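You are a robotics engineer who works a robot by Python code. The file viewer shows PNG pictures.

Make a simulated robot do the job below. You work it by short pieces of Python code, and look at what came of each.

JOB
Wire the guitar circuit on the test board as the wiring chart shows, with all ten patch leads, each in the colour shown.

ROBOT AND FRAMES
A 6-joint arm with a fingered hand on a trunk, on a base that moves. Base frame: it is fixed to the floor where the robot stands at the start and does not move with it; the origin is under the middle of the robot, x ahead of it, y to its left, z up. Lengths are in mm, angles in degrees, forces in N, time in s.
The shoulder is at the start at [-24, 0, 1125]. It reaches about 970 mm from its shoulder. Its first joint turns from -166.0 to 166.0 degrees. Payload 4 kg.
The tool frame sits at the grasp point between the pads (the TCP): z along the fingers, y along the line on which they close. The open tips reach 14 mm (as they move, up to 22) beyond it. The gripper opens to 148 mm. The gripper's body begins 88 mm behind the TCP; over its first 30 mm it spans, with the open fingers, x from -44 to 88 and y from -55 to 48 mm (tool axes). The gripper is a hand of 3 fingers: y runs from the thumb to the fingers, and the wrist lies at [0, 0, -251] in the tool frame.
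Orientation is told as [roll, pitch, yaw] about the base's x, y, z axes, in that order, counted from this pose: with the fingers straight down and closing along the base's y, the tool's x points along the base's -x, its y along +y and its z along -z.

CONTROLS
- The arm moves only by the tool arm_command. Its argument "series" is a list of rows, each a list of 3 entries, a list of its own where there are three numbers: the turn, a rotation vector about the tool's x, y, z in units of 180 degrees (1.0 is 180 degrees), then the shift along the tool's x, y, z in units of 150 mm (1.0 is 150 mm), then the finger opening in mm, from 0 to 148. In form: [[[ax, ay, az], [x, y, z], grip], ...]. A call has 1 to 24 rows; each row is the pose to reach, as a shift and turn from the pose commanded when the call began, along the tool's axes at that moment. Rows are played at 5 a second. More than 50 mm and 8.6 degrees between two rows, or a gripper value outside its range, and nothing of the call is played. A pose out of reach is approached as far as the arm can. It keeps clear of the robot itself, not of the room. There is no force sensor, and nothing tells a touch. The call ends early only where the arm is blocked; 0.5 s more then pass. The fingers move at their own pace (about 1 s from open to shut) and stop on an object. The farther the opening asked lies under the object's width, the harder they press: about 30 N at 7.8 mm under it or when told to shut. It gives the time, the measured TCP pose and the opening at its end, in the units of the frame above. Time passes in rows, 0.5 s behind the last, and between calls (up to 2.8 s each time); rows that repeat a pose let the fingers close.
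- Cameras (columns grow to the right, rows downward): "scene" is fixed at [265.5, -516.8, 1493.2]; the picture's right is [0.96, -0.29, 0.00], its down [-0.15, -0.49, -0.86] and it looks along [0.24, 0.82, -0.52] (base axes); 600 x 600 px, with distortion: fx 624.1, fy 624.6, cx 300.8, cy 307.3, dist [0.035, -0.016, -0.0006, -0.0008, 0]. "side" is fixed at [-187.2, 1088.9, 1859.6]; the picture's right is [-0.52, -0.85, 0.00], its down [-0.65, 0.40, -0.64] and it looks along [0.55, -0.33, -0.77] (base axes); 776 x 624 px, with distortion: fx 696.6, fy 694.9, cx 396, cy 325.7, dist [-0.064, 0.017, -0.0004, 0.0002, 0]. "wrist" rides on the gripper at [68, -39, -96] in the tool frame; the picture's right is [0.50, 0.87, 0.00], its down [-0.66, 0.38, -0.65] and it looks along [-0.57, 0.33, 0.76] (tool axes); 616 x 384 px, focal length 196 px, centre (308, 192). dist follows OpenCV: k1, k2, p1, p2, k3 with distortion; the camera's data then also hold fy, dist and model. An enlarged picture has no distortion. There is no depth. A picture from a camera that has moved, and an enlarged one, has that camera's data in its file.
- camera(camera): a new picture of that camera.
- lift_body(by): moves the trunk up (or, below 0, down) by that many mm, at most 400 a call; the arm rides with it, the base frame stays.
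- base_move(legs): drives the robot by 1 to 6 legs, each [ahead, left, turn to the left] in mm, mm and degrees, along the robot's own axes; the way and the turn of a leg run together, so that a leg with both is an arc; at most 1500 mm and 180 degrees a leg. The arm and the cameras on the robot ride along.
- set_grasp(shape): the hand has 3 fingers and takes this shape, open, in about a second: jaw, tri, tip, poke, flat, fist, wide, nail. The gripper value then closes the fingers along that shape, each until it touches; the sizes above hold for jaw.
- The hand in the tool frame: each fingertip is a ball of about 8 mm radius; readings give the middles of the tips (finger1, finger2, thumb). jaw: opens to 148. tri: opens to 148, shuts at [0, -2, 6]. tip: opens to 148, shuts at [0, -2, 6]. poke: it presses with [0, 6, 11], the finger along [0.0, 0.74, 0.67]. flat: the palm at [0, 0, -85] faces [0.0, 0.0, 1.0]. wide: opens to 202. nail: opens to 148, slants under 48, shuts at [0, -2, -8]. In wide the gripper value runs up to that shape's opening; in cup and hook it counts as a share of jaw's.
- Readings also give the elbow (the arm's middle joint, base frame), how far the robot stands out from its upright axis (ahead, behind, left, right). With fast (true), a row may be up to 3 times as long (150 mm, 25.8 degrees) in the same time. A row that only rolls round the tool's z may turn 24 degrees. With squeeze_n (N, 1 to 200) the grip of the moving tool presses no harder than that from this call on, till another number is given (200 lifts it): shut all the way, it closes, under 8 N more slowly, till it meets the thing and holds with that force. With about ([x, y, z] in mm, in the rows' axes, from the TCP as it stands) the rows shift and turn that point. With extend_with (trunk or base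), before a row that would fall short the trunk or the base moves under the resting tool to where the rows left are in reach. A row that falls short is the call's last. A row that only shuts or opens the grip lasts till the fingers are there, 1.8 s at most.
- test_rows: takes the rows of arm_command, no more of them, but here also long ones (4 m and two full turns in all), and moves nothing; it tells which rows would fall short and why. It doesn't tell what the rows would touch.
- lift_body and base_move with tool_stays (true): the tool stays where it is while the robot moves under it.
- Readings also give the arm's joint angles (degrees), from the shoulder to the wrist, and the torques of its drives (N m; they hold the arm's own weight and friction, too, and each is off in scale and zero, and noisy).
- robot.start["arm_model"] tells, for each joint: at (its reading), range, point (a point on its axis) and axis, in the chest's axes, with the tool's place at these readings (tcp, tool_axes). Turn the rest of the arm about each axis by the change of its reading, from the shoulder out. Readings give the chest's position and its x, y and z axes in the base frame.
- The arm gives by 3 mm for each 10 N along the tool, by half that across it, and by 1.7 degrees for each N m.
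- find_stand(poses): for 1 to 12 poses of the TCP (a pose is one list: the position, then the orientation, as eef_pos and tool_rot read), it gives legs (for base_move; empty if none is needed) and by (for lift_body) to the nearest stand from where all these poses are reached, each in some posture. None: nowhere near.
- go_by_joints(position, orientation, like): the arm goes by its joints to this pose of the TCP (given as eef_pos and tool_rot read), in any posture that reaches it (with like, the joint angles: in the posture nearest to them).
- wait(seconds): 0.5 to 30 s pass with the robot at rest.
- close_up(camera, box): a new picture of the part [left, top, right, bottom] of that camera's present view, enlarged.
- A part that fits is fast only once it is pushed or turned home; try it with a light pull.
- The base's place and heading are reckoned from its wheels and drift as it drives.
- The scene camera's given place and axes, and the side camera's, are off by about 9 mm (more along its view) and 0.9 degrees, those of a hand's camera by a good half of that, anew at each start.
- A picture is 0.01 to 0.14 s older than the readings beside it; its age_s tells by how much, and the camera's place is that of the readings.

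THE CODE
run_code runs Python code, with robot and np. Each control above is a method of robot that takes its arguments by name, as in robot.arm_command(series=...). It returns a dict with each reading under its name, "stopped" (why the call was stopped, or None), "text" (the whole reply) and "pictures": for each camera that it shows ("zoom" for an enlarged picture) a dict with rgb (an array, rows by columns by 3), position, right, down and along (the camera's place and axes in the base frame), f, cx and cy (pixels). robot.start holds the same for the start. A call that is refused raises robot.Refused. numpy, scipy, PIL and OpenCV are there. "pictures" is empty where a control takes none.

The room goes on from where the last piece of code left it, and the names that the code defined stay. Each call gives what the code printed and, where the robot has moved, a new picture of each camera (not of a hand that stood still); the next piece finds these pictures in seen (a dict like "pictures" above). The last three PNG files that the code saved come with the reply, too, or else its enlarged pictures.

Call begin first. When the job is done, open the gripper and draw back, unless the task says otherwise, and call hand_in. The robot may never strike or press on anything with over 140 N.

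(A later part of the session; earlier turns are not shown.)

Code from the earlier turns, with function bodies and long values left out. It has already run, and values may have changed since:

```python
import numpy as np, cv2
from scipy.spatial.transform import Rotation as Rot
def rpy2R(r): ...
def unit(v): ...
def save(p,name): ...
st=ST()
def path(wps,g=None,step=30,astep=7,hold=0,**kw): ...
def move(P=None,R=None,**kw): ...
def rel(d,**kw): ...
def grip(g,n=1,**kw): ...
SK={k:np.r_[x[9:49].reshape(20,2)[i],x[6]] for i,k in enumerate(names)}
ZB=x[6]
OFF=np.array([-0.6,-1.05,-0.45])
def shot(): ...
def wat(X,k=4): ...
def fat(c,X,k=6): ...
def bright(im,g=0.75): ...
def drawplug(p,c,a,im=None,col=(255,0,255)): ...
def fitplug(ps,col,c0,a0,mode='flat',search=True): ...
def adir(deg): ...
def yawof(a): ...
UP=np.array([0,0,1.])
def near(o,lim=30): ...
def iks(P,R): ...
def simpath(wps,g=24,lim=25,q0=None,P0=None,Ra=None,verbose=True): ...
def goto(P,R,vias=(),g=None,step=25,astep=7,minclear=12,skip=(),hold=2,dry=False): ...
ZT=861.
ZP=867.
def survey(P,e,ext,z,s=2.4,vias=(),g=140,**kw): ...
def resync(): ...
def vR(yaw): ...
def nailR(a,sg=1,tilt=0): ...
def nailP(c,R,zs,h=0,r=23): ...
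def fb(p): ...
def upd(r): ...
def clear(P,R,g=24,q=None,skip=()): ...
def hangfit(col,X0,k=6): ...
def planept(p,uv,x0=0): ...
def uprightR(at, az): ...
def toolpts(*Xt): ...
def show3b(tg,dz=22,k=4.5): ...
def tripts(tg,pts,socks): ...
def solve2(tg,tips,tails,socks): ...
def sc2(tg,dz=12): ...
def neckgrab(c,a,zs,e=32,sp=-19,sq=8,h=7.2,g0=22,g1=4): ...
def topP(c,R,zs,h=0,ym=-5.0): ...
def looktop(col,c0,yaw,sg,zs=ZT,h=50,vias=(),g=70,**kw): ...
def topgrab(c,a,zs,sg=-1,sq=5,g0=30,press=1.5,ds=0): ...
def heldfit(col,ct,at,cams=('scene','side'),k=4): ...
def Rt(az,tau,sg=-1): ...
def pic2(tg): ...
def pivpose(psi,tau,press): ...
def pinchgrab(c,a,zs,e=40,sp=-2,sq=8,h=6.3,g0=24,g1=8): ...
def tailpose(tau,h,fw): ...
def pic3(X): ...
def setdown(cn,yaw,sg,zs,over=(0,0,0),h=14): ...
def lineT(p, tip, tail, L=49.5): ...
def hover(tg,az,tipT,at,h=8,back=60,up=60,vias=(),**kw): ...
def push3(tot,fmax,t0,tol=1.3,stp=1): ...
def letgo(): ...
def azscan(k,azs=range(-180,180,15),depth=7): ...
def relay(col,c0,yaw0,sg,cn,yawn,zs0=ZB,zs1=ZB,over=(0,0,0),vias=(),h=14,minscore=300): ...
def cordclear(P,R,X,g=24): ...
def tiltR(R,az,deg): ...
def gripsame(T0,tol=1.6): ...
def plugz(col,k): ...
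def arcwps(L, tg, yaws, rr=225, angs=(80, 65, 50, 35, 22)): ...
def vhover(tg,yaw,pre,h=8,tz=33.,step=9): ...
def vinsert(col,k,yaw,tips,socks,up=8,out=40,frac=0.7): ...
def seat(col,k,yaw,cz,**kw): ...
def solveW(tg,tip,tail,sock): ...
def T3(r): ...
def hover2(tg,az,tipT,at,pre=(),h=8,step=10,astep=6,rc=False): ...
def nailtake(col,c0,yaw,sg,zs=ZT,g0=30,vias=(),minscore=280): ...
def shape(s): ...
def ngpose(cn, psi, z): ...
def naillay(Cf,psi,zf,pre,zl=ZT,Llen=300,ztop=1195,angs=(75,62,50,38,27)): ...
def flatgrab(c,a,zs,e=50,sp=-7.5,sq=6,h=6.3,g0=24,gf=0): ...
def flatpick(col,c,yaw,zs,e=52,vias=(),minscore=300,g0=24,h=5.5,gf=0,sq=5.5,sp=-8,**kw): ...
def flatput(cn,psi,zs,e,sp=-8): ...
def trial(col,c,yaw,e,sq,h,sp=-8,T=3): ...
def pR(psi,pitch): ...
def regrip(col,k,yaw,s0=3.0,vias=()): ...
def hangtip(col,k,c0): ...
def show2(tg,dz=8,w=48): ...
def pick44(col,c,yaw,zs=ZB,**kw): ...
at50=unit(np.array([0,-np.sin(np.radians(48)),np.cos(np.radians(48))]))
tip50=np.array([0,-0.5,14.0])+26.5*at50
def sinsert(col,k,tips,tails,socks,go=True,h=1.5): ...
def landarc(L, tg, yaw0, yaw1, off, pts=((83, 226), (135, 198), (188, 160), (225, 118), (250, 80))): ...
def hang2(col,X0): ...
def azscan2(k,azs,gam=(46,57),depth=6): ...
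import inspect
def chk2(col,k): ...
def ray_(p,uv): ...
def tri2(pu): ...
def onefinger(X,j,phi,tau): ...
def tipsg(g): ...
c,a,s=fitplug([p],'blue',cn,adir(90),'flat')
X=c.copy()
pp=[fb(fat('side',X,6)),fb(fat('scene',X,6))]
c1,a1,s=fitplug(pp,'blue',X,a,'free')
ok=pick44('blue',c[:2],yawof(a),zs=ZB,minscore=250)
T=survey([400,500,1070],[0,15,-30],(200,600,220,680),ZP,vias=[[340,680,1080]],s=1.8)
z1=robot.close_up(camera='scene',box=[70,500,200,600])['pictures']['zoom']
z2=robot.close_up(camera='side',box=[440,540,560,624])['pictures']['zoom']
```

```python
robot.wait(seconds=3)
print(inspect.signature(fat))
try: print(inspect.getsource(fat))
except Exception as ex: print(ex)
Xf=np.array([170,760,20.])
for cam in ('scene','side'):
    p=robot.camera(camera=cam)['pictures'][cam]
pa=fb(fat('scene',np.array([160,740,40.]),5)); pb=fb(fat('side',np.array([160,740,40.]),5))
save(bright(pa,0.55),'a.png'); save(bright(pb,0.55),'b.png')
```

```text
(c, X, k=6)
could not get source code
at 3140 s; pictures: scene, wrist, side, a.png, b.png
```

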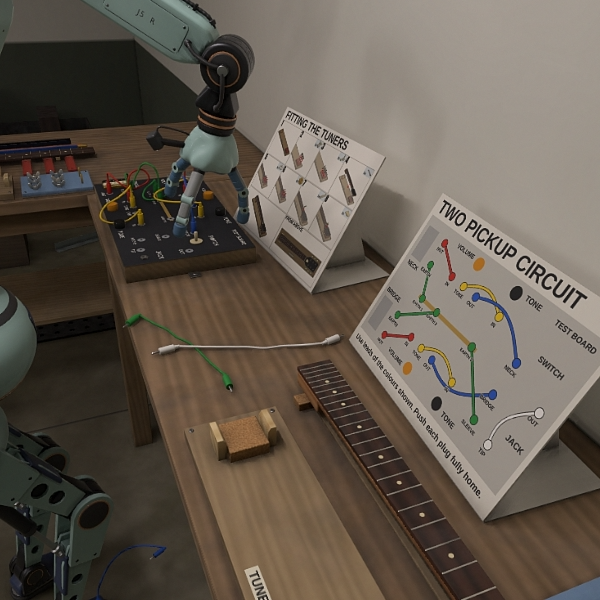

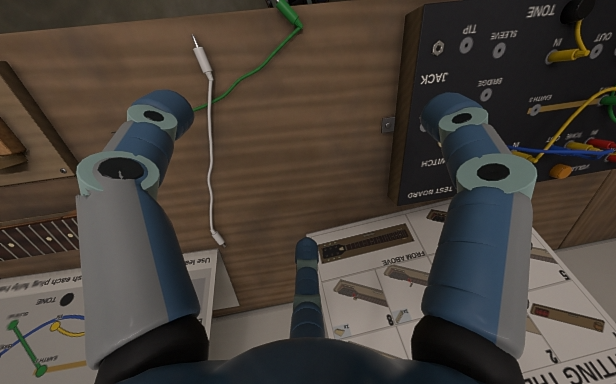

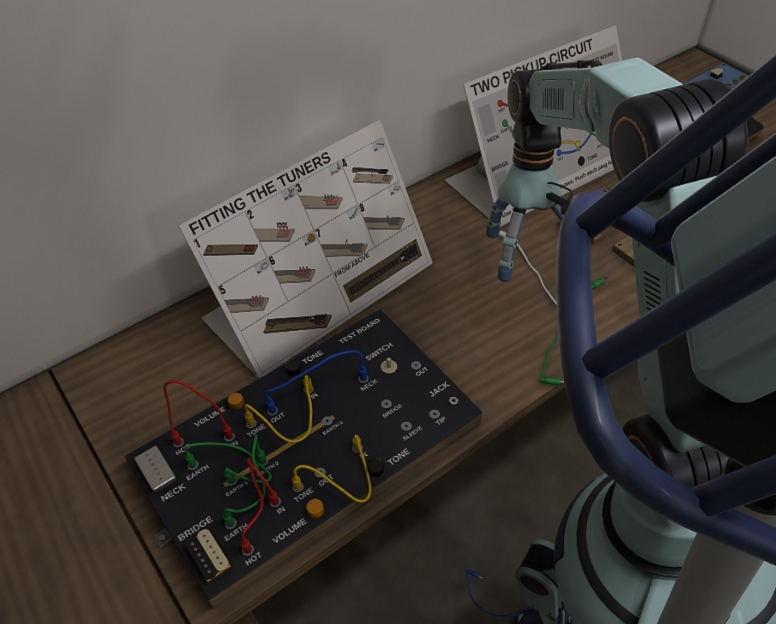

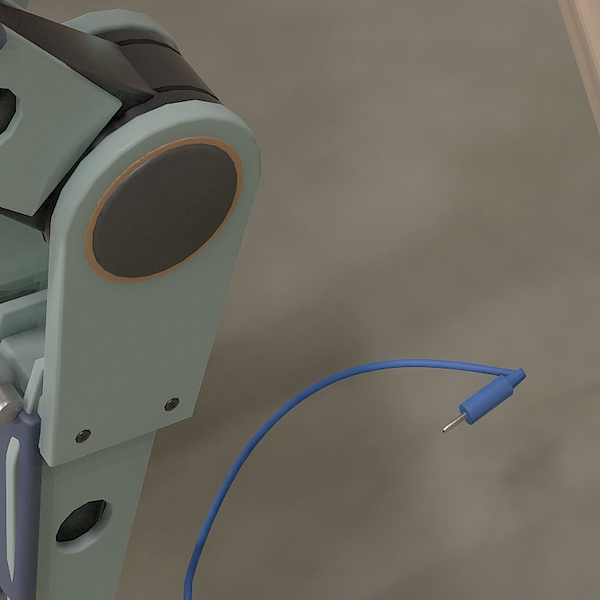

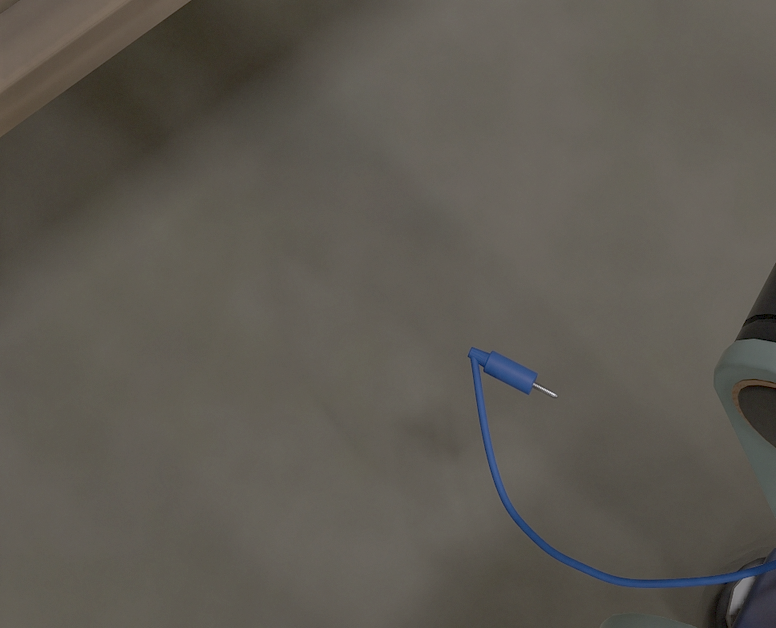

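```python
print('tip',tri2([(pa,(444,431)),(pb,(557,397))]))
print('tail',tri2([(pa,(523,373)),(pb,(471,353))]))
def onz(p,uv,z):
    o,d=ray_(p,uv); return o+d*(z-o[2])/d[2]
def rawp(z): 
    return z
for uv in [(400,363),(300,400),(230,480),(188,595)]: print(uv,onz(pa,uv,2).round(),onz(pa,uv,60).round())
for uv in [(485,430),(510,510),(560,560),(640,584),(775,565)]: print(uv,onz(pb,uv,2).round(),onz(pb,uv,60).round())
print([k for k in z1], z1['position'], pa['position'])
try:
    print(robot.find_stand(poses=[[[230,740,5],[0,0,0]],[[230,740,100],[0,0,0]]])['text'])
except Exception as ex: print('ERR',ex)
print(robot.start['text'][:3000])
```

```text
tip (array([230.73, 589.67,  95.04]), [np.float64(0.9), np.float64(0.9)])
tail (array([273.11, 614.27,  95.1 ]), [np.float64(0.5), np.float64(0.5)])
(400, 363) [208. 715.   2.] [210. 667.  60.]
(300, 400) [153. 705.   2.] [157. 657.  60.]
(230, 480) [114. 663.   2.] [120. 617.  60.]
(188, 595) [ 91. 598.   2.] [ 98. 555.  60.]
(485, 430) [260. 607.   2.] [246. 622.  60.]
(510, 510) [218. 620.   2.] [206. 635.  60.]
(560, 560) [184. 613.   2.] [172. 628.  60.]
(640, 584) [152. 584.   2.] [141. 600.  60.]
(775, 565) [122. 518.   2.] [112. 536.  60.]
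['position', 'right', 'down', 'along', 'f', 'cx', 'cy', 'age_s', 'rgb'] [ 265.5 -516.8 1493.2] [ 268.8 -517.7 1489.3]
ERR a pose must be a list of 6 entries
t: 0.0
eef_pos: [223.4, 358.7, 1196.3]
tool_rot: [0.0, 0.1, 0.0]
finger_gap: 148.1
shape: jaw
fingertips: [[70.8, 40.8, 5.9], [-71.3, 40.6, 6.0], [0.6, -81.8, 6.1]]
joint angles: [-60.5, 4.1, 0.0, 95.3, -6.8, 76.9, -28.1]
joint torques: [-1.31, -11.15, 0.38, -8.73, 0.0, 0.08, -0.06]
elbow: [55.8, 56.9, 1490.7]
trunk travel left (down, up): [-275.0, 42.0]
robot x, y, heading: [0.0, 0.5, -0.1]
stands out: [306.0, 278.0, 411.0, 260.0]
chest position: [-54.2, 1.5, 1130.4]
chest axes: [[0.9912, 0.0, -0.1322], [0.0, 1.0, 0.0], [0.1322, 0.0, 0.9912]]
at 3140 s; pictures: none, as the robot has not moved
```

```python
for pose in ([252,602,100,0,0,0],[252,602,100,0,0,90],[252,602,100,0,0,-90],[252,602,200,0,0,0],[400,700,5,0,0,0],[252,602,100,0,30,0]):
    try: print(pose,robot.find_stand(poses=[pose])['text'])
    except Exception as ex: print('ERR',ex)
def trow(P,R):
    rv=Rot.from_matrix(st.Rc.T@R).as_rotvec()/np.pi; d=st.Rc.T@(np.array(P,float)-st.Pc)/150
    return [rv.tolist(),d.tolist(),30]
for P in ([252,602,100],[252,602,160],[330,600,100]):
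    print(P,robot.test_rows(series=[trow([420,600,700],vR(-30)),trow([400,600,400],vR(-30)),trow(P,vR(-30))])['text'])
print(robot.start['arm_model'])
```

```text
[252, 602, 100, 0, 0, 0] legs: [[0.0, 150.0, 0.0]]
by: -200.0
[252, 602, 100, 0, 0, 90] legs: [[-75.0, 0.0, 0.0]]
by: -200.0
[252, 602, 100, 0, 0, -90] legs: [[0.0, 150.0, 0.0]]
by: -200.0
[252, 602, 200, 0, 0, 0] legs: [[0.0, 75.0, 0.0]]
by: -200.0
[400, 700, 5, 0, 0, 0] legs: None
by: None
[252, 602, 100, 0, 30, 0] legs: None
by: None
[252, 602, 100] would fall short: row 3 (row 3: joint 2 at its end (1 is at the shoulder); short by 207.0 mm and 0.0 degrees; no clear posture reaches the last pose from here; with extend_with the robot looks for a place from which the rows are in reach)
fingertips at the last pose, as now bent (base frame): [[214.0, 668.0, 93.0], [330.0, 601.0, 94.0], [213.0, 534.0, 94.0]]
[252, 602, 160] would fall short: row 3 (row 3: joint 2 at its end (1 is at the shoulder); short by 143.0 mm and 0.0 degrees; no clear posture reaches the last pose from here; it does with the base 0.0 mm ahead and 100.0 to the left and the trunk moved by -150.0; with extend_with the robot looks for a place from which the rows are in reach)
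fingertips at the last pose, as now bent (base frame): [[213.0, 668.0, 154.0], [329.0, 601.0, 154.0], [213.0, 534.0, 154.0]]
[330, 600, 100] would fall short: row 3 (row 3: joint 2 at its end (1 is at the shoulder); short by 200.0 mm and 0.0 degrees; the last pose is in reach with the trunk moved by -200.0 mm; with extend_with the robot looks for a place from which the rows are in reach)
fingertips at the last pose, as now bent (base frame): [[292.0, 666.0, 94.0], [408.0, 599.0, 94.0], [291.0, 532.0, 94.0]]
{'at': [-60.55, 4.1, 0.0, 95.35, -6.81, 76.87, -28.09], 'range': [[-164.0, 164.0], [-84.0, 118.0], [0.0, 0.0], [2.0, 147.0], [-164.0, 164.0], [-115.0, 115.0], [-172.0, 172.0]], 'point': [[30.0, 0.0, -167.5], [30.0, 0.0, 0.0], [34.0, 7.0, 112.0], [61.8, 56.4, 370.7], [118.5, 156.8, 390.1], [232.5, 358.6, 351.5], [241.8, 358.6, 282.1]], 'axis': [[0.0, 0.0, -1.0], [-0.8708, 0.4917, 0.0], [0.0, 0.0, 0.0], [-0.8708, 0.4917, 0.0], [0.485, 0.859, -0.1642], [-0.8742, 0.4712, -0.117], [0.1327, 0.0, -0.9912]], 'slides': [False, False, False, False, False, False, False], 'tcp': [265.8, 358.7, 103.0], 'tool_axes': [[-0.9912, 0.0005, -0.1327], [0.0004, 1.0, 0.0001], [0.1327, 0.0, -0.9912]]}
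at 3140 s; pictures: scene, wrist, side
```

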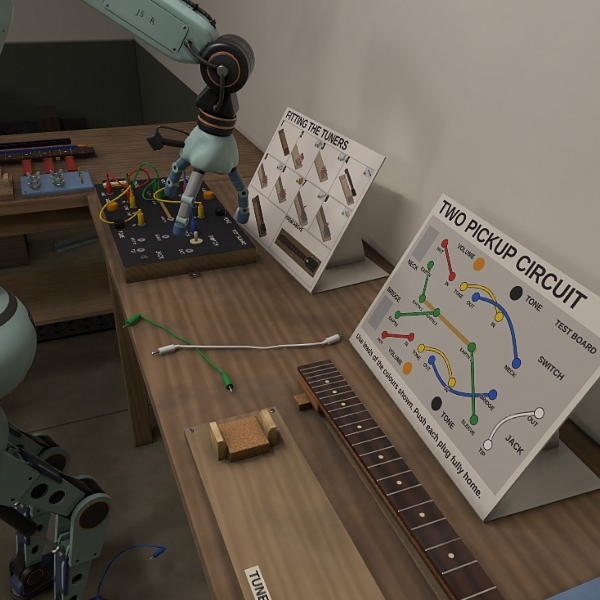

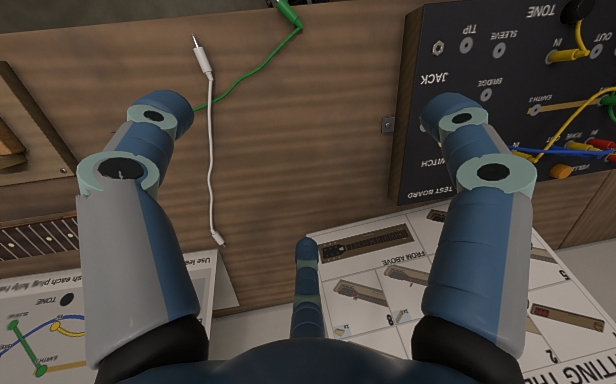

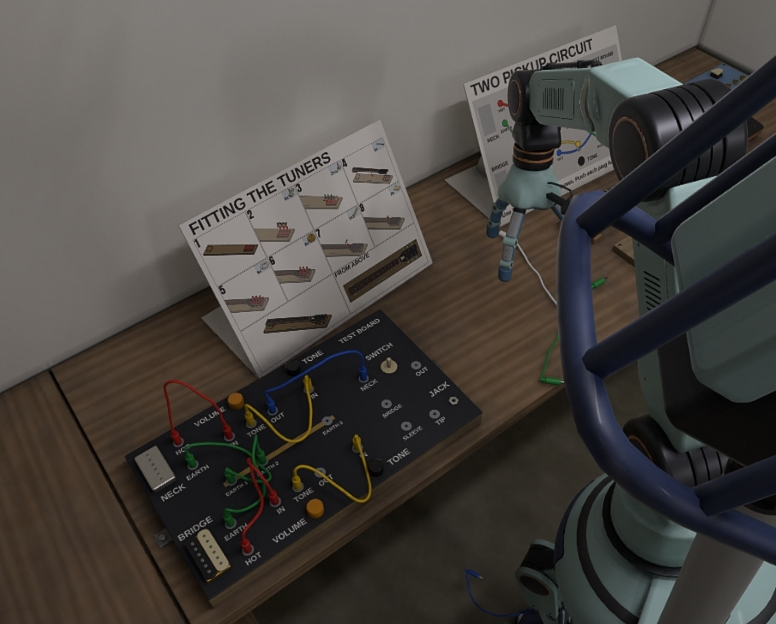

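```python
grip(30,5)
import time,re
def fs(P,R):
    e=Rot.from_matrix(R@vR(0).T).as_euler('xyz',degrees=True)
    t=robot.find_stand(poses=[list(map(float,P))+e.tolist()])
    return t.get('legs'),t.get('by')
print(Rot.from_matrix(rpy2R([5,10,20])@vR(0).T).as_euler('xyz',degrees=True))
t0_=time.time()
for yw in range(-180,180,30):
    print(yw,fs([252,602,103],vR(yw)))
print(time.time()-t0_)
```

```text
[ 5. 10. 20.]
-180 ([[0.0, 75.0, 0.0]], -200.0)
-150 ([[0.0, 75.0, 0.0]], -200.0)
-120 ([[0.0, 75.0, 0.0]], -200.0)
-90 ([[0.0, 75.0, 0.0]], -200.0)
-60 ([[0.0, 75.0, 0.0]], -200.0)
-30 ([[0.0, 75.0, 0.0]], -200.0)
0 ([[0.0, 75.0, 0.0]], -200.0)
30 ([[0.0, 75.0, 0.0]], -200.0)
60 ([[0.0, 75.0, 0.0]], -200.0)
90 ([[0.0, 75.0, 0.0]], -200.0)
120 ([[0.0, 75.0, 0.0]], -200.0)
150 ([[0.0, 75.0, 0.0]], -200.0)
4.02042818069458
at 3143 s; pictures: scene, wrist, side
```

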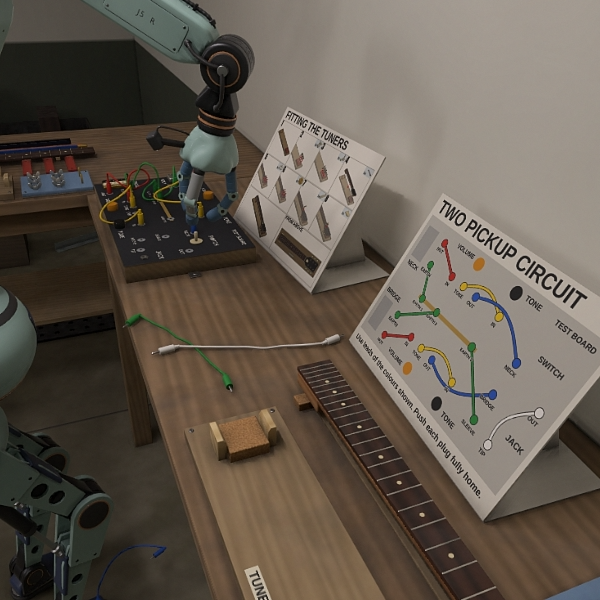

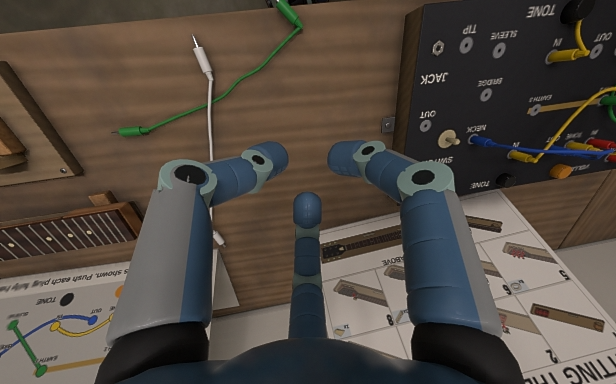

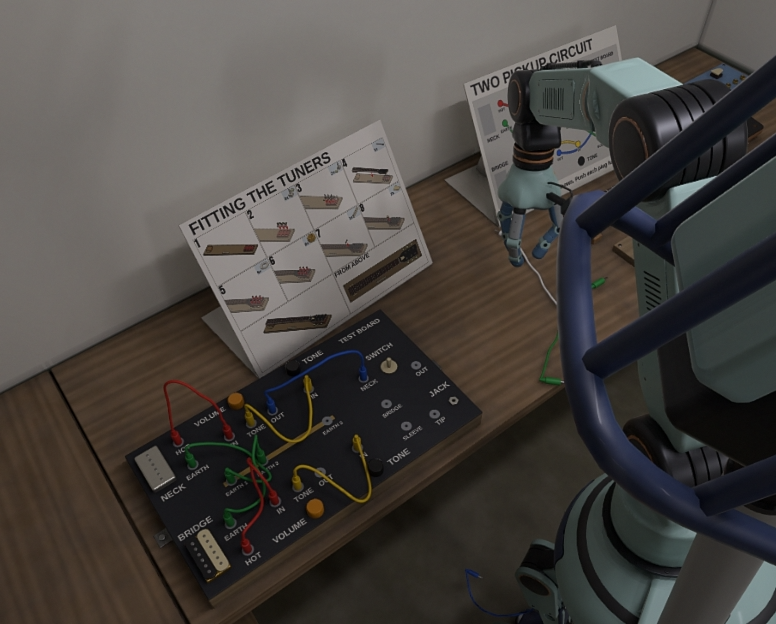

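```python
HB=np.radians(29.6); B0=np.array([3.1,600.3,0]); RB=Rot.from_euler('z',29.6,degrees=True).as_matrix()
def rb(a_,l_,z_): return B0+RB@np.array([a_,l_,z_],float)
def torb(X): return RB.T@(np.array(X,float)-B0)
print(torb([252,602,95]))
for z in (103,130,170,250):
    print(z,[(l_,fs(rb(217,l_,z),vR(-30))) for l_ in (-121,-150,-180)])
for z in (103,130,170):
    print(z,[(a_,fs(rb(a_,-121,z),vR(-30))) for a_ in (240,270,300)])
```

```text
[ 217.26 -121.46   95.  ]
103 [(-121, ([[0.0, 75.0, 0.0]], -200.0)), (-150, ([[0.0, 75.0, 0.0]], -200.0)), (-180, ([[75.0, 75.0, 0.0]], -200.0))]
130 [(-121, ([[0.0, -75.0, 0.0]], -200.0)), (-150, ([[150.0, 75.0, 0.0]], -200.0)), (-180, ([[0.0, -150.0, 0.0]], -200.0))]
170 [(-121, ([[0.0, -75.0, 0.0]], -200.0)), (-150, ([[75.0, 75.0, 0.0]], -200.0)), (-180, ([[0.0, 0.0, 15.0]], -200.0))]
250 [(-121, ([[0.0, -75.0, 0.0]], -100.0)), (-150, ([[0.0, 75.0, 0.0]], -200.0)), (-180, ([[-75.0, 0.0, 0.0]], -200.0))]
103 [(240, ([[0.0, 75.0, 0.0]], -200.0)), (270, ([], -200.0)), (300, ([[75.0, 75.0, 0.0]], -200.0))]
130 [(240, ([[0.0, -75.0, 0.0]], -200.0)), (270, ([[300.0, 75.0, 0.0]], -200.0)), (300, ([[75.0, -75.0, 0.0]], -200.0))]
170 [(240, ([[0.0, -75.0, 0.0]], -200.0)), (270, ([[0.0, -75.0, 0.0]], -200.0)), (300, ([[75.0, -75.0, 0.0]], -200.0))]
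at 3143 s; pictures: scene, wrist, side
```

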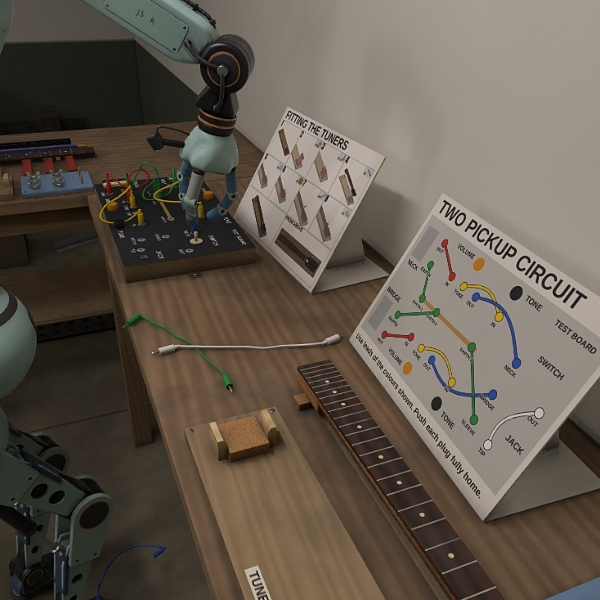

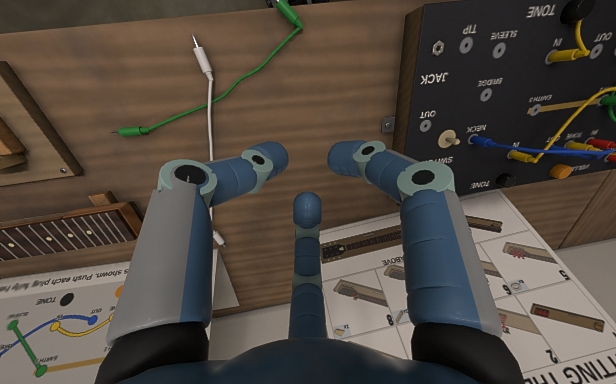

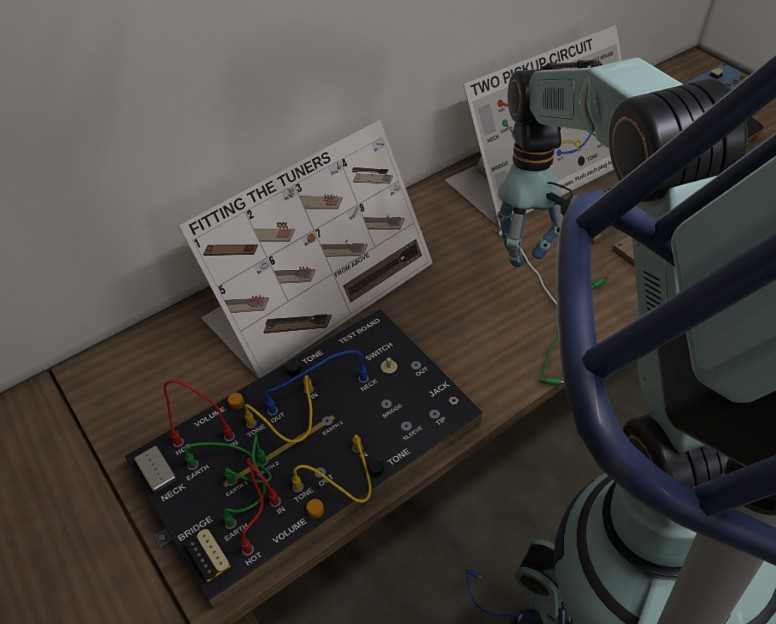

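```python
p=shot(); X=onz(p,(130,132),ZT+6); print(X)
p=wat(X,4); cG,aG,s=fitplug([p],'green',X,adir(-80),'flat'); print(cG,yawof(aG),s); save(drawplug(p,cG,aG),'a.png')
for sg in (1,-1):
    R=nailR(aG,sg); P=nailP(cG,R,ZT,0)
    print(sg,near(clear(P+OFF,R,30),35),[q.round() for q in iks(P,R)], 'thumb az',yawof(R@np.array([0,-1,0.])))
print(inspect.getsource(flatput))
```

```text
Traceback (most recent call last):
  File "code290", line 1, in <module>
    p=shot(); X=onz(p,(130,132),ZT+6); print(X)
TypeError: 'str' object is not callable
at 3143 s; pictures: none, as the robot has not moved
```

```python
# which helpers use 'cam' as a global?
def cam(c): return robot.camera(camera=c)['pictures'][c]
defs=set()
for k_,v_ in list(globals().items()):
    if isinstance(v_,str) and k_.startswith('lib'): defs|=set(re.findall(r'^def (\w+)\(',v_,re.M))
print('shadowed:',[d_ for d_ in defs if not callable(globals().get(d_)) or getattr(globals()[d_],'__code__',None) is None], [d_ for d_ in ('fs','rb','onz','tri2','ray_','trow','torb','tipsg','onefinger') if d_ in defs])
p=shot(); X=onz(p,(130,132),ZT+6); print(X)
p=wat(X,4); cG,aG,s=fitplug([p],'green',X,adir(-80),'flat'); print(cG,yawof(aG),s); save(drawplug(p,cG,aG),'a.png')
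for sg in (1,-1):
    R=nailR(aG,sg); P=nailP(cG,R,ZT,0)
    print(sg,near(clear(P+OFF,R,30),35),[q.round() for q in iks(P,R)], 'thumb az',yawof(R@np.array([0,-1,0.])))
```

```text
shadowed: [] ['onz']
[401.39 276.44 867.  ]
[400.62 279.52 867.  ] -86.67694887030564 886.2482542043177
1 {'table': (-4.4, 'f0')} [array([ 66.,  40.,   0., 101.,  12.,  36., 131.])] thumb az 3.323051129694354
-1 {'table': (-4.4, 'f0')} [array([ 65.,  41.,   0.,  99.,  12.,  37., -48.])] thumb az -176.67694887030567
at 3143 s; pictures: a.png
```

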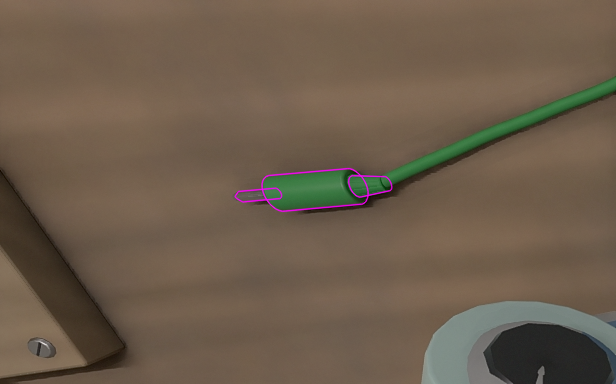

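```python
atz=onz
for k_,v_ in list(globals().items()):
    if isinstance(v_,str) and k_.startswith('lib') and 'def onz(' in v_:
        m_=re.search(r'^def onz\(.*?(?=^\S)',v_+'\nX',re.M|re.S); print(m_.group(0)); exec(m_.group(0),globals())
c,a=nailtake('green',cG[:2],yawof(aG),-1); assert st.r['finger_gap']>10
W=[ngpose((440,280),-60,ZT+30),ngpose((490,295),-35,ZT+30),ngpose((535,305),-25,ZT+28)]
ok,q,w,qs=simpath(W,16); assert ok
path(W,step=6,astep=4,hold=1); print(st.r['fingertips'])
P,R=ngpose((535,305),-25,ZT+6); print(near(clear(P,R,30),30))
save(bright(shot()),'b.png')
```

```text
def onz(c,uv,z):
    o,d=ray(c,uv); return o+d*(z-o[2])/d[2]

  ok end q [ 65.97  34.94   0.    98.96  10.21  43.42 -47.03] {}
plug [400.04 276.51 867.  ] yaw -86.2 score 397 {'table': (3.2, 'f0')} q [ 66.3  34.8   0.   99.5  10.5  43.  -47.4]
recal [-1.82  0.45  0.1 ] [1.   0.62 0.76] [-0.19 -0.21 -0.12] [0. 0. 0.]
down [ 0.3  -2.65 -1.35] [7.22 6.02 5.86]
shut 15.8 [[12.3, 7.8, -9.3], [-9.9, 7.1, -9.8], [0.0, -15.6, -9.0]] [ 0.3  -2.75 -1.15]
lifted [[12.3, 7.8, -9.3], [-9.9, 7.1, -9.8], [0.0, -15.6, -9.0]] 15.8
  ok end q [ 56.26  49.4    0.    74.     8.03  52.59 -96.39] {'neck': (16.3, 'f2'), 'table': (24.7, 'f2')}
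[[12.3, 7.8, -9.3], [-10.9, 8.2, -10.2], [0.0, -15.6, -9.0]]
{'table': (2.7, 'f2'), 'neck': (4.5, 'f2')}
at 3161 s; pictures: scene, wrist, side, a.png, b.png
```

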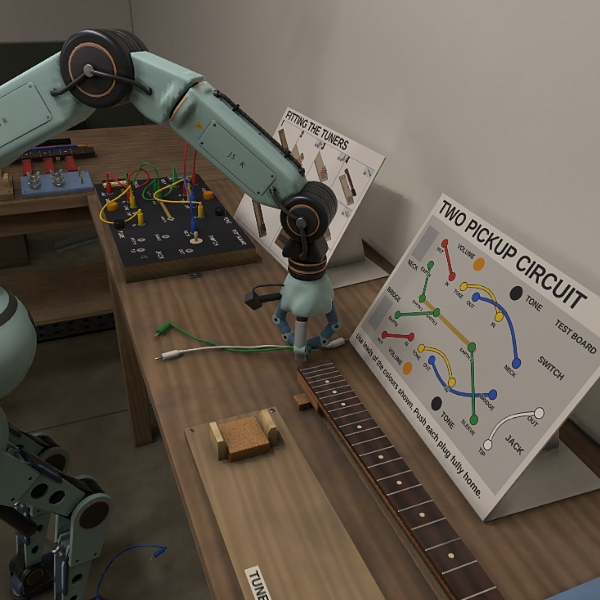

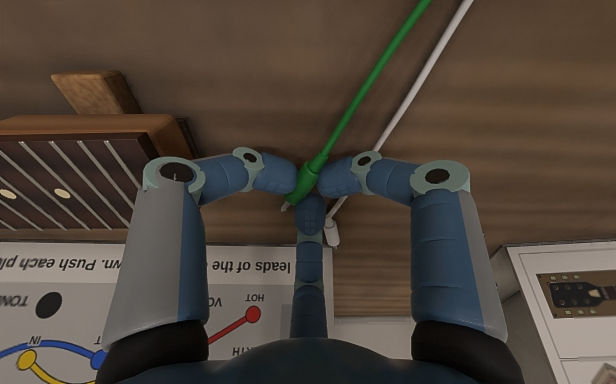

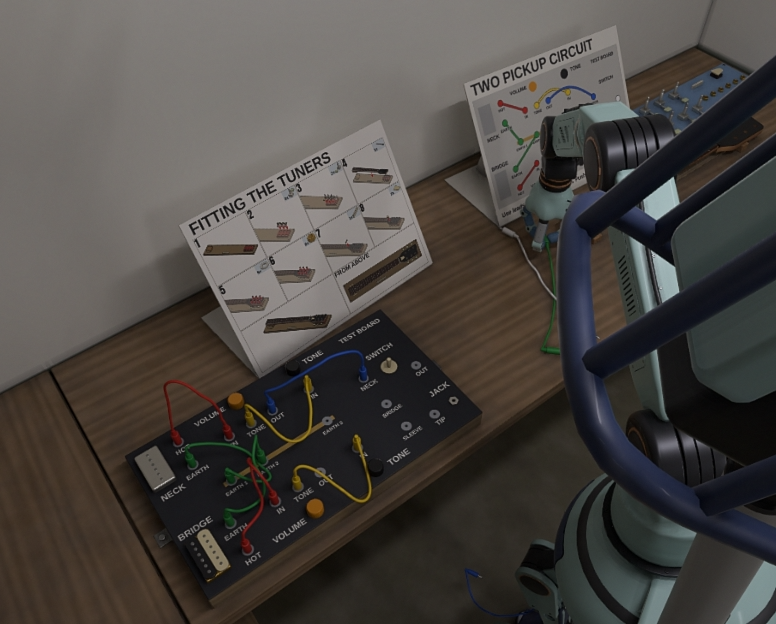

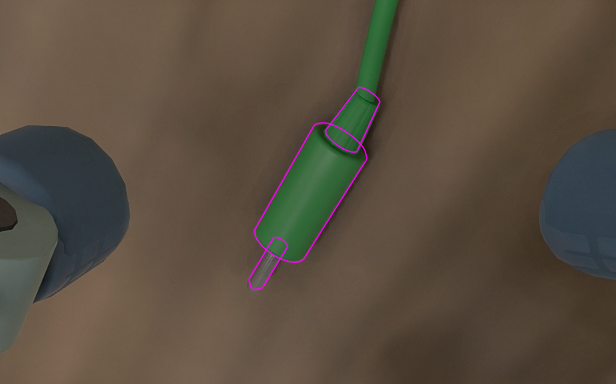

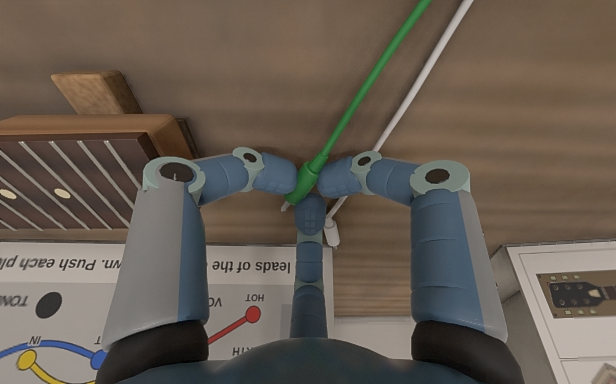

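```python
P,R=ngpose((535,322),-25,ZT+6); print(near(clear(P,R,30),30))
move(P+UP*22,R,step=6); move(P+UP*4,R,step=3,hold=1); grip(20,2); grip(30,2); rel([0,0,50],step=10,hold=1); rel([-40,20,110],step=15,hold=1)
shape('tri')
T=survey([400,500,1070],[0,15,-30],(200,600,220,680),ZP,s=1.6); save(T[1],'b.png')
# plan a look towards the room behind
def lookR(dirv,upv=UP):
    # tool orientation whose camera looks along dirv with picture-up as near upv as possible
    al=unit(np.array(dirv,float)); rt=unit(np.cross(al,upv)); dn=np.cross(al,rt)
    Ct=np.array([[0.50,0.87,0.0],[-0.66,0.38,-0.65],[-0.57,0.33,0.76]]); u_,s_,vt_=np.linalg.svd(Ct); Ct=u_@vt_
    return np.array([rt,dn,al]).T@Ct
for P_ in ([100,150,1150],[0,100,1150],[-100,100,1150]):
    for yw in (-60,-30,0,30):
        print(P_,yw,[q.round() for q in iks(np.array(P_,float),vR(yw)) if q[5]>0])
```

```text
{'table': (2.7, 'f2'), 'neck': (21.4, 'f2')}
  ok end q [ 45.95  16.34   0.    99.02   9.22  74.22 -80.55] {}
[100, 150, 1150] -60 [array([ 109.,   14.,    0.,   98.,    8.,   71., -112.])]
[100, 150, 1150] -30 [array([ 109.,   14.,    0.,   98.,    8.,   71., -142.])]
[100, 150, 1150] 0 [array([ 109.,   14.,    0.,   98.,    8.,   71., -172.])]
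[100, 150, 1150] 30 [array([109.,  14.,   0.,  98.,   8.,  71., 158.])]
[0, 100, 1150] -60 [array([ 121.,   21.,    0.,   91.,    7.,   73., -124.])]
[0, 100, 1150] -30 [array([ 121.,   21.,    0.,   91.,    7.,   73., -154.])]
[0, 100, 1150] 0 []
[0, 100, 1150] 30 [array([121.,  21.,   0.,  91.,   7.,  73., 146.])]
[-100, 100, 1150] -60 [array([ 132.,   23.,    0.,   89.,    6.,   73., -134.])]
[-100, 100, 1150] -30 [array([ 132.,   23.,    0.,   89.,    6.,   73., -164.])]
[-100, 100, 1150] 0 [array([132.,  23.,   0.,  89.,   6.,  73., 166.])]
[-100, 100, 1150] 30 [array([132.,  23.,   0.,  89.,   6.,  73., 136.])]
at 3174 s; pictures: scene, wrist, side, b.png
```

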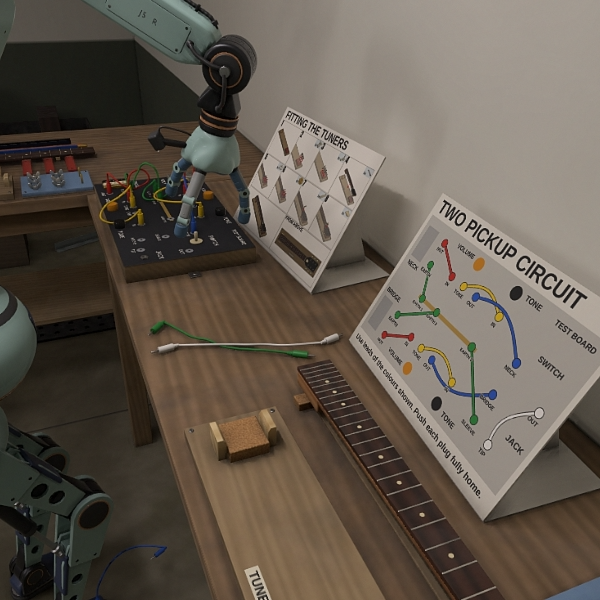

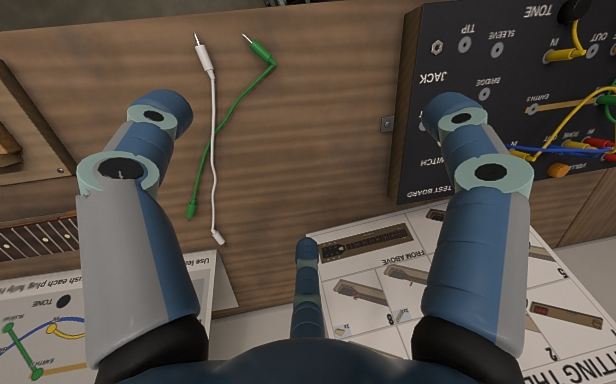

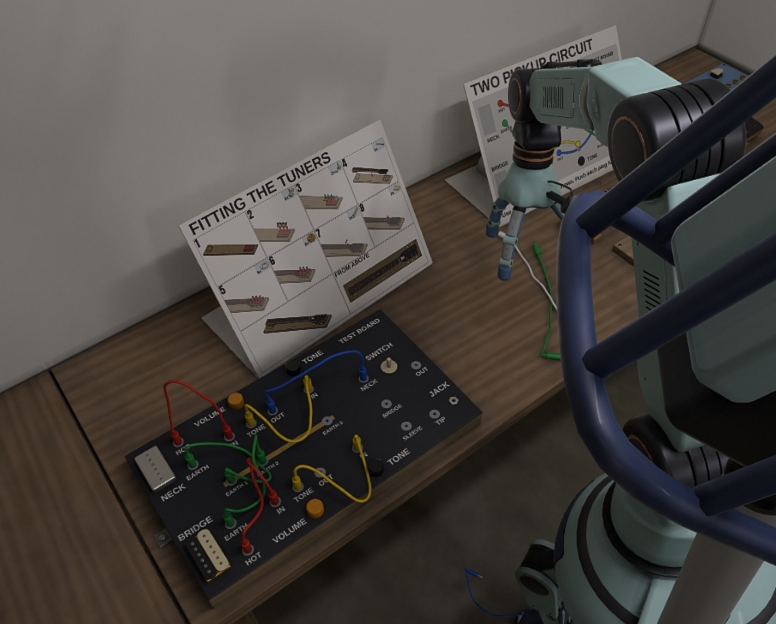

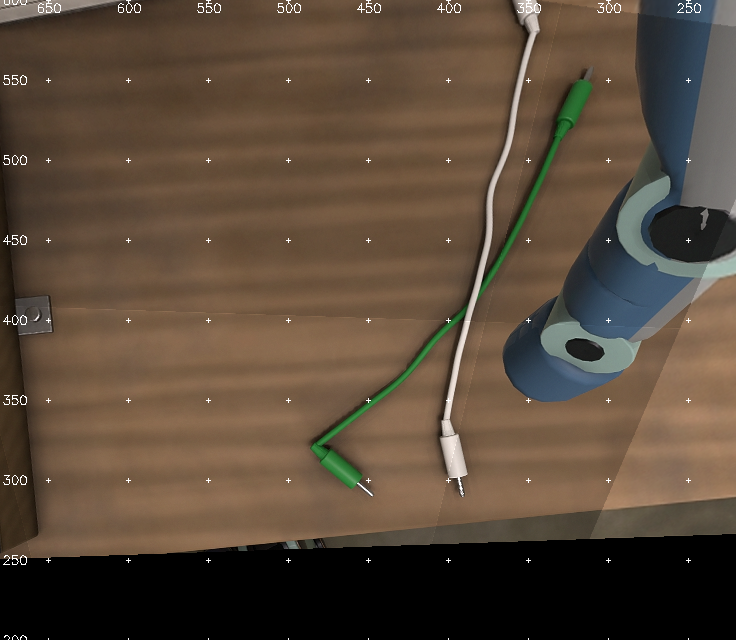

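```python
goto(np.array([330,300,1120.]),vR(-120),g=140,hold=1)
goto(np.array([200,170,1120.]),vR(-215),g=140,hold=3)
p=shot(); save(cv2.resize(bright(p,0.6),(1232,768),interpolation=cv2.INTER_CUBIC),'a.png'); print(st.q)
```

```text
ok end q [ 73.03  10.56   0.   101.37   8.03  66.02 -16.65] {}
  ok end q [95.7  16.32  0.   97.55  8.29 67.12 55.52] {}
[95.8 16.9  0.  96.9  8.2 67.5 55.6]
at 3181 s; pictures: scene, wrist, side, a.png
```

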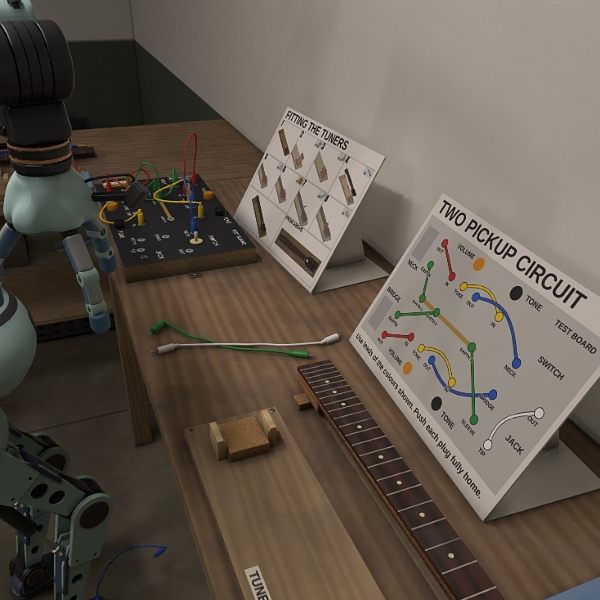

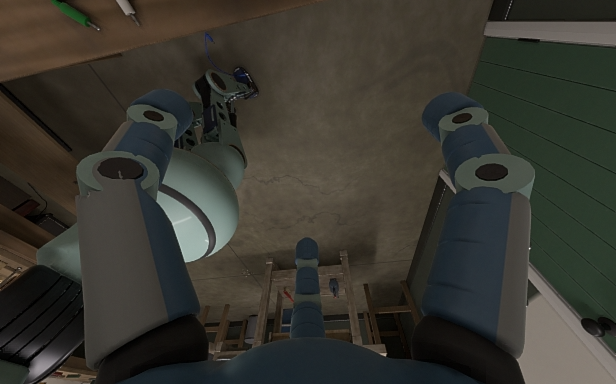

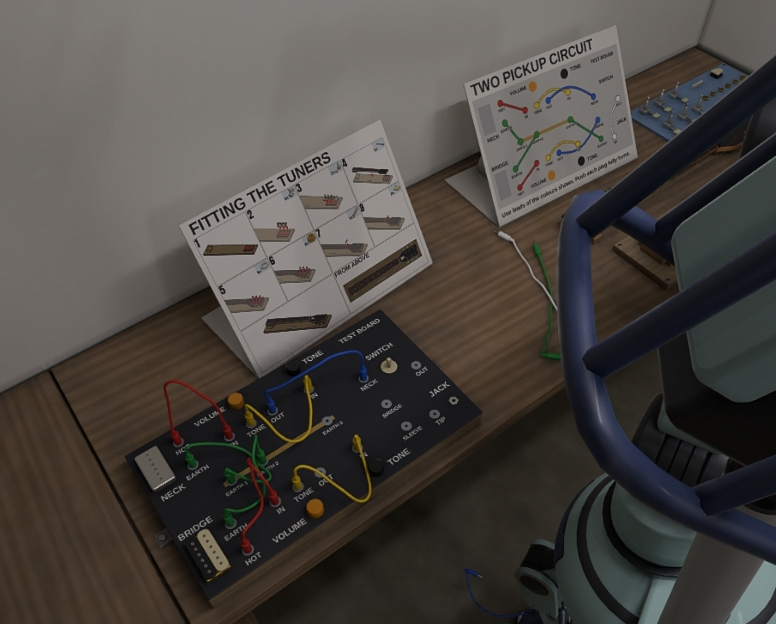

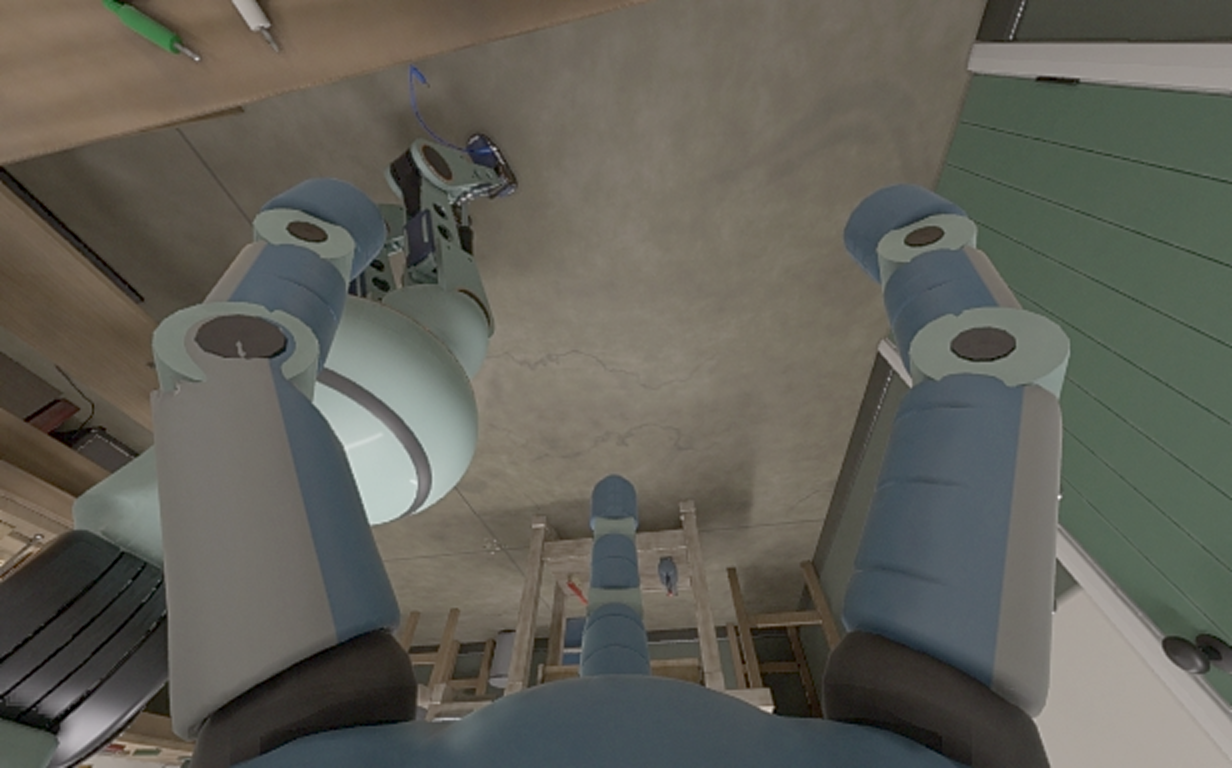

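```python
def blueloc(X0,a0):
    pp=[fb(fat('scene',X0,6)),fb(fat('side',X0,6))]
    c,a,s=fitplug(pp,'blue',np.array(X0,float),a0,'free'); return c,a,s,pp
cF,aF,s,pp=blueloc([254,603,95],adir(-150)); print('before',cF,aF,s, st.r['robot x, y, heading'])
im0=np.hstack([cv2.resize(drawplug(p,cF,aF),(450,400)) for p in pp])
r_=robot.base_move(legs=[[15,0,0]]); upd(r_); print(r_['text'][:200])
c2,a2,s,pp=blueloc(cF+RB@[8,0,0],aF); print('after',c2,a2,s,st.r['robot x, y, heading'],RB.T@(c2-cF))
im1=np.hstack([cv2.resize(drawplug(p,c2,a2),(450,400)) for p in pp]); save(np.hstack([im0,im1]),'a.png')
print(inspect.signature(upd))
```

```text
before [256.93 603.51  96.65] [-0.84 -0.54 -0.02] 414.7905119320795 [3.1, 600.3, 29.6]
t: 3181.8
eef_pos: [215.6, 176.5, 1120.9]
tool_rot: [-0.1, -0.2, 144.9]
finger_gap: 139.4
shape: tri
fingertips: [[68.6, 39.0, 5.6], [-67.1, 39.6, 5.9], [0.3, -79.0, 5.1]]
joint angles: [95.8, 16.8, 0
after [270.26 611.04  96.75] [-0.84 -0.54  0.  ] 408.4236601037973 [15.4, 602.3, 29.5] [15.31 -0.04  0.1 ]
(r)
at 3182 s; pictures: scene, wrist, side, a.png
```

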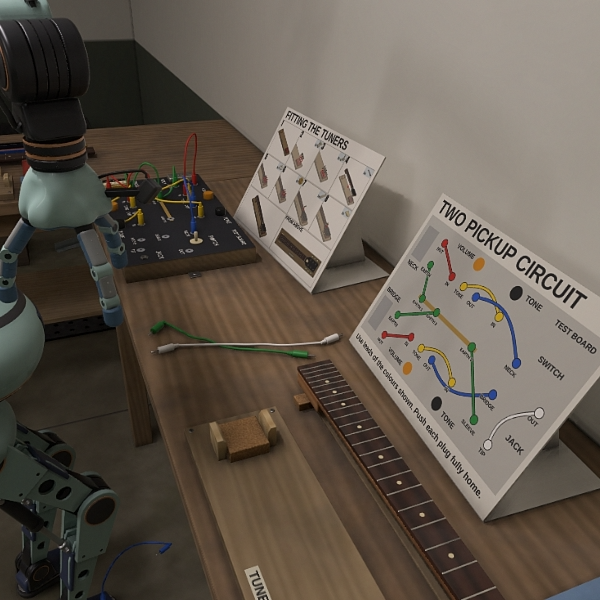

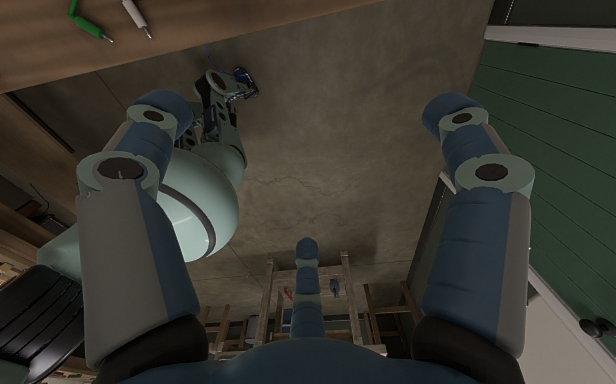

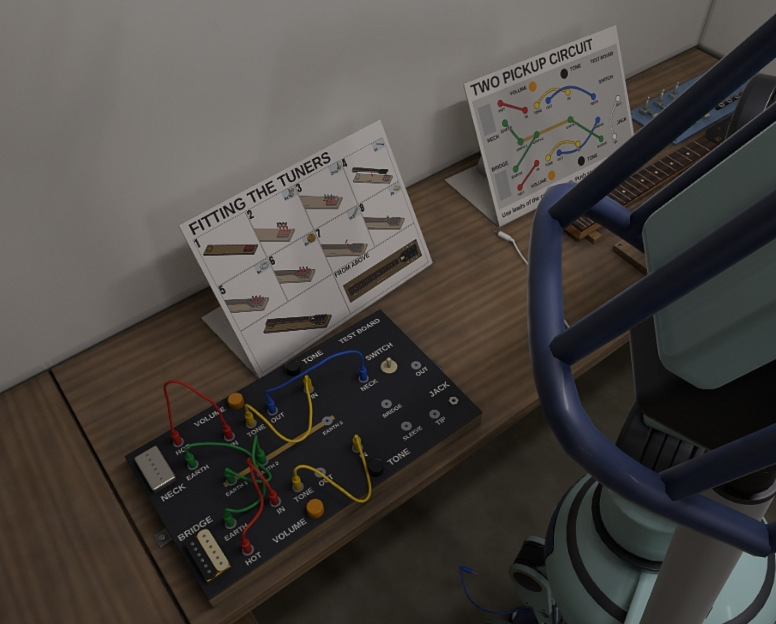

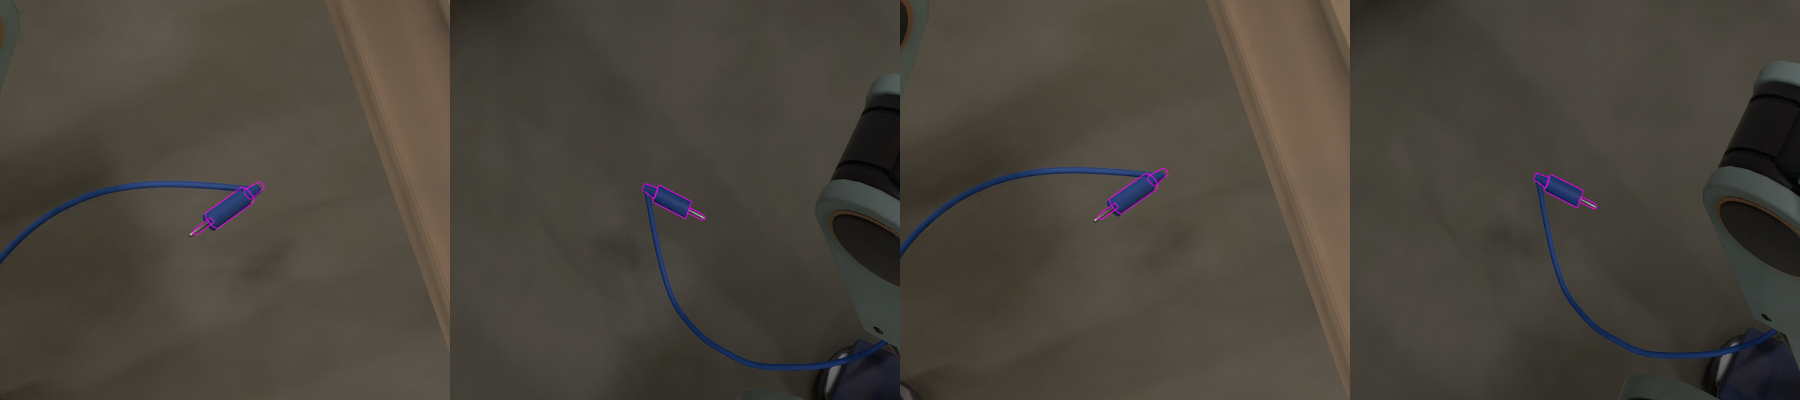

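```python
cc=c2.copy(); aa=a2.copy()
for d_ in (-50,-60):
    r_=robot.base_move(legs=[[d_,0,0]]); upd(r_); print(r_['stopped'],r_['t'])
    c3,a3,s,pp=blueloc(cc+RB@[d_,0,0],aa); print('after',c3,a3,round(s),st.r['robot x, y, heading'],RB.T@(c3-cc)); cc,aa=c3,a3
resync()
save(np.hstack([cv2.resize(drawplug(p,cc,aa),(450,400)) for p in pp]),'a.png')
```

```text
None 3183.3
after [227.31 586.76  96.64] [-0.84 -0.54 -0.02] 422 [-24.3, 578.3, 29.7] [-49.33   0.11  -0.11]
None 3184.6
after [175.92 557.59  96.44] [-0.84 -0.54 -0.  ] 442 [-78.0, 553.7, 29.9] [-59.09   0.02  -0.2 ]
at 3185 s; pictures: scene, wrist, side, a.png
```

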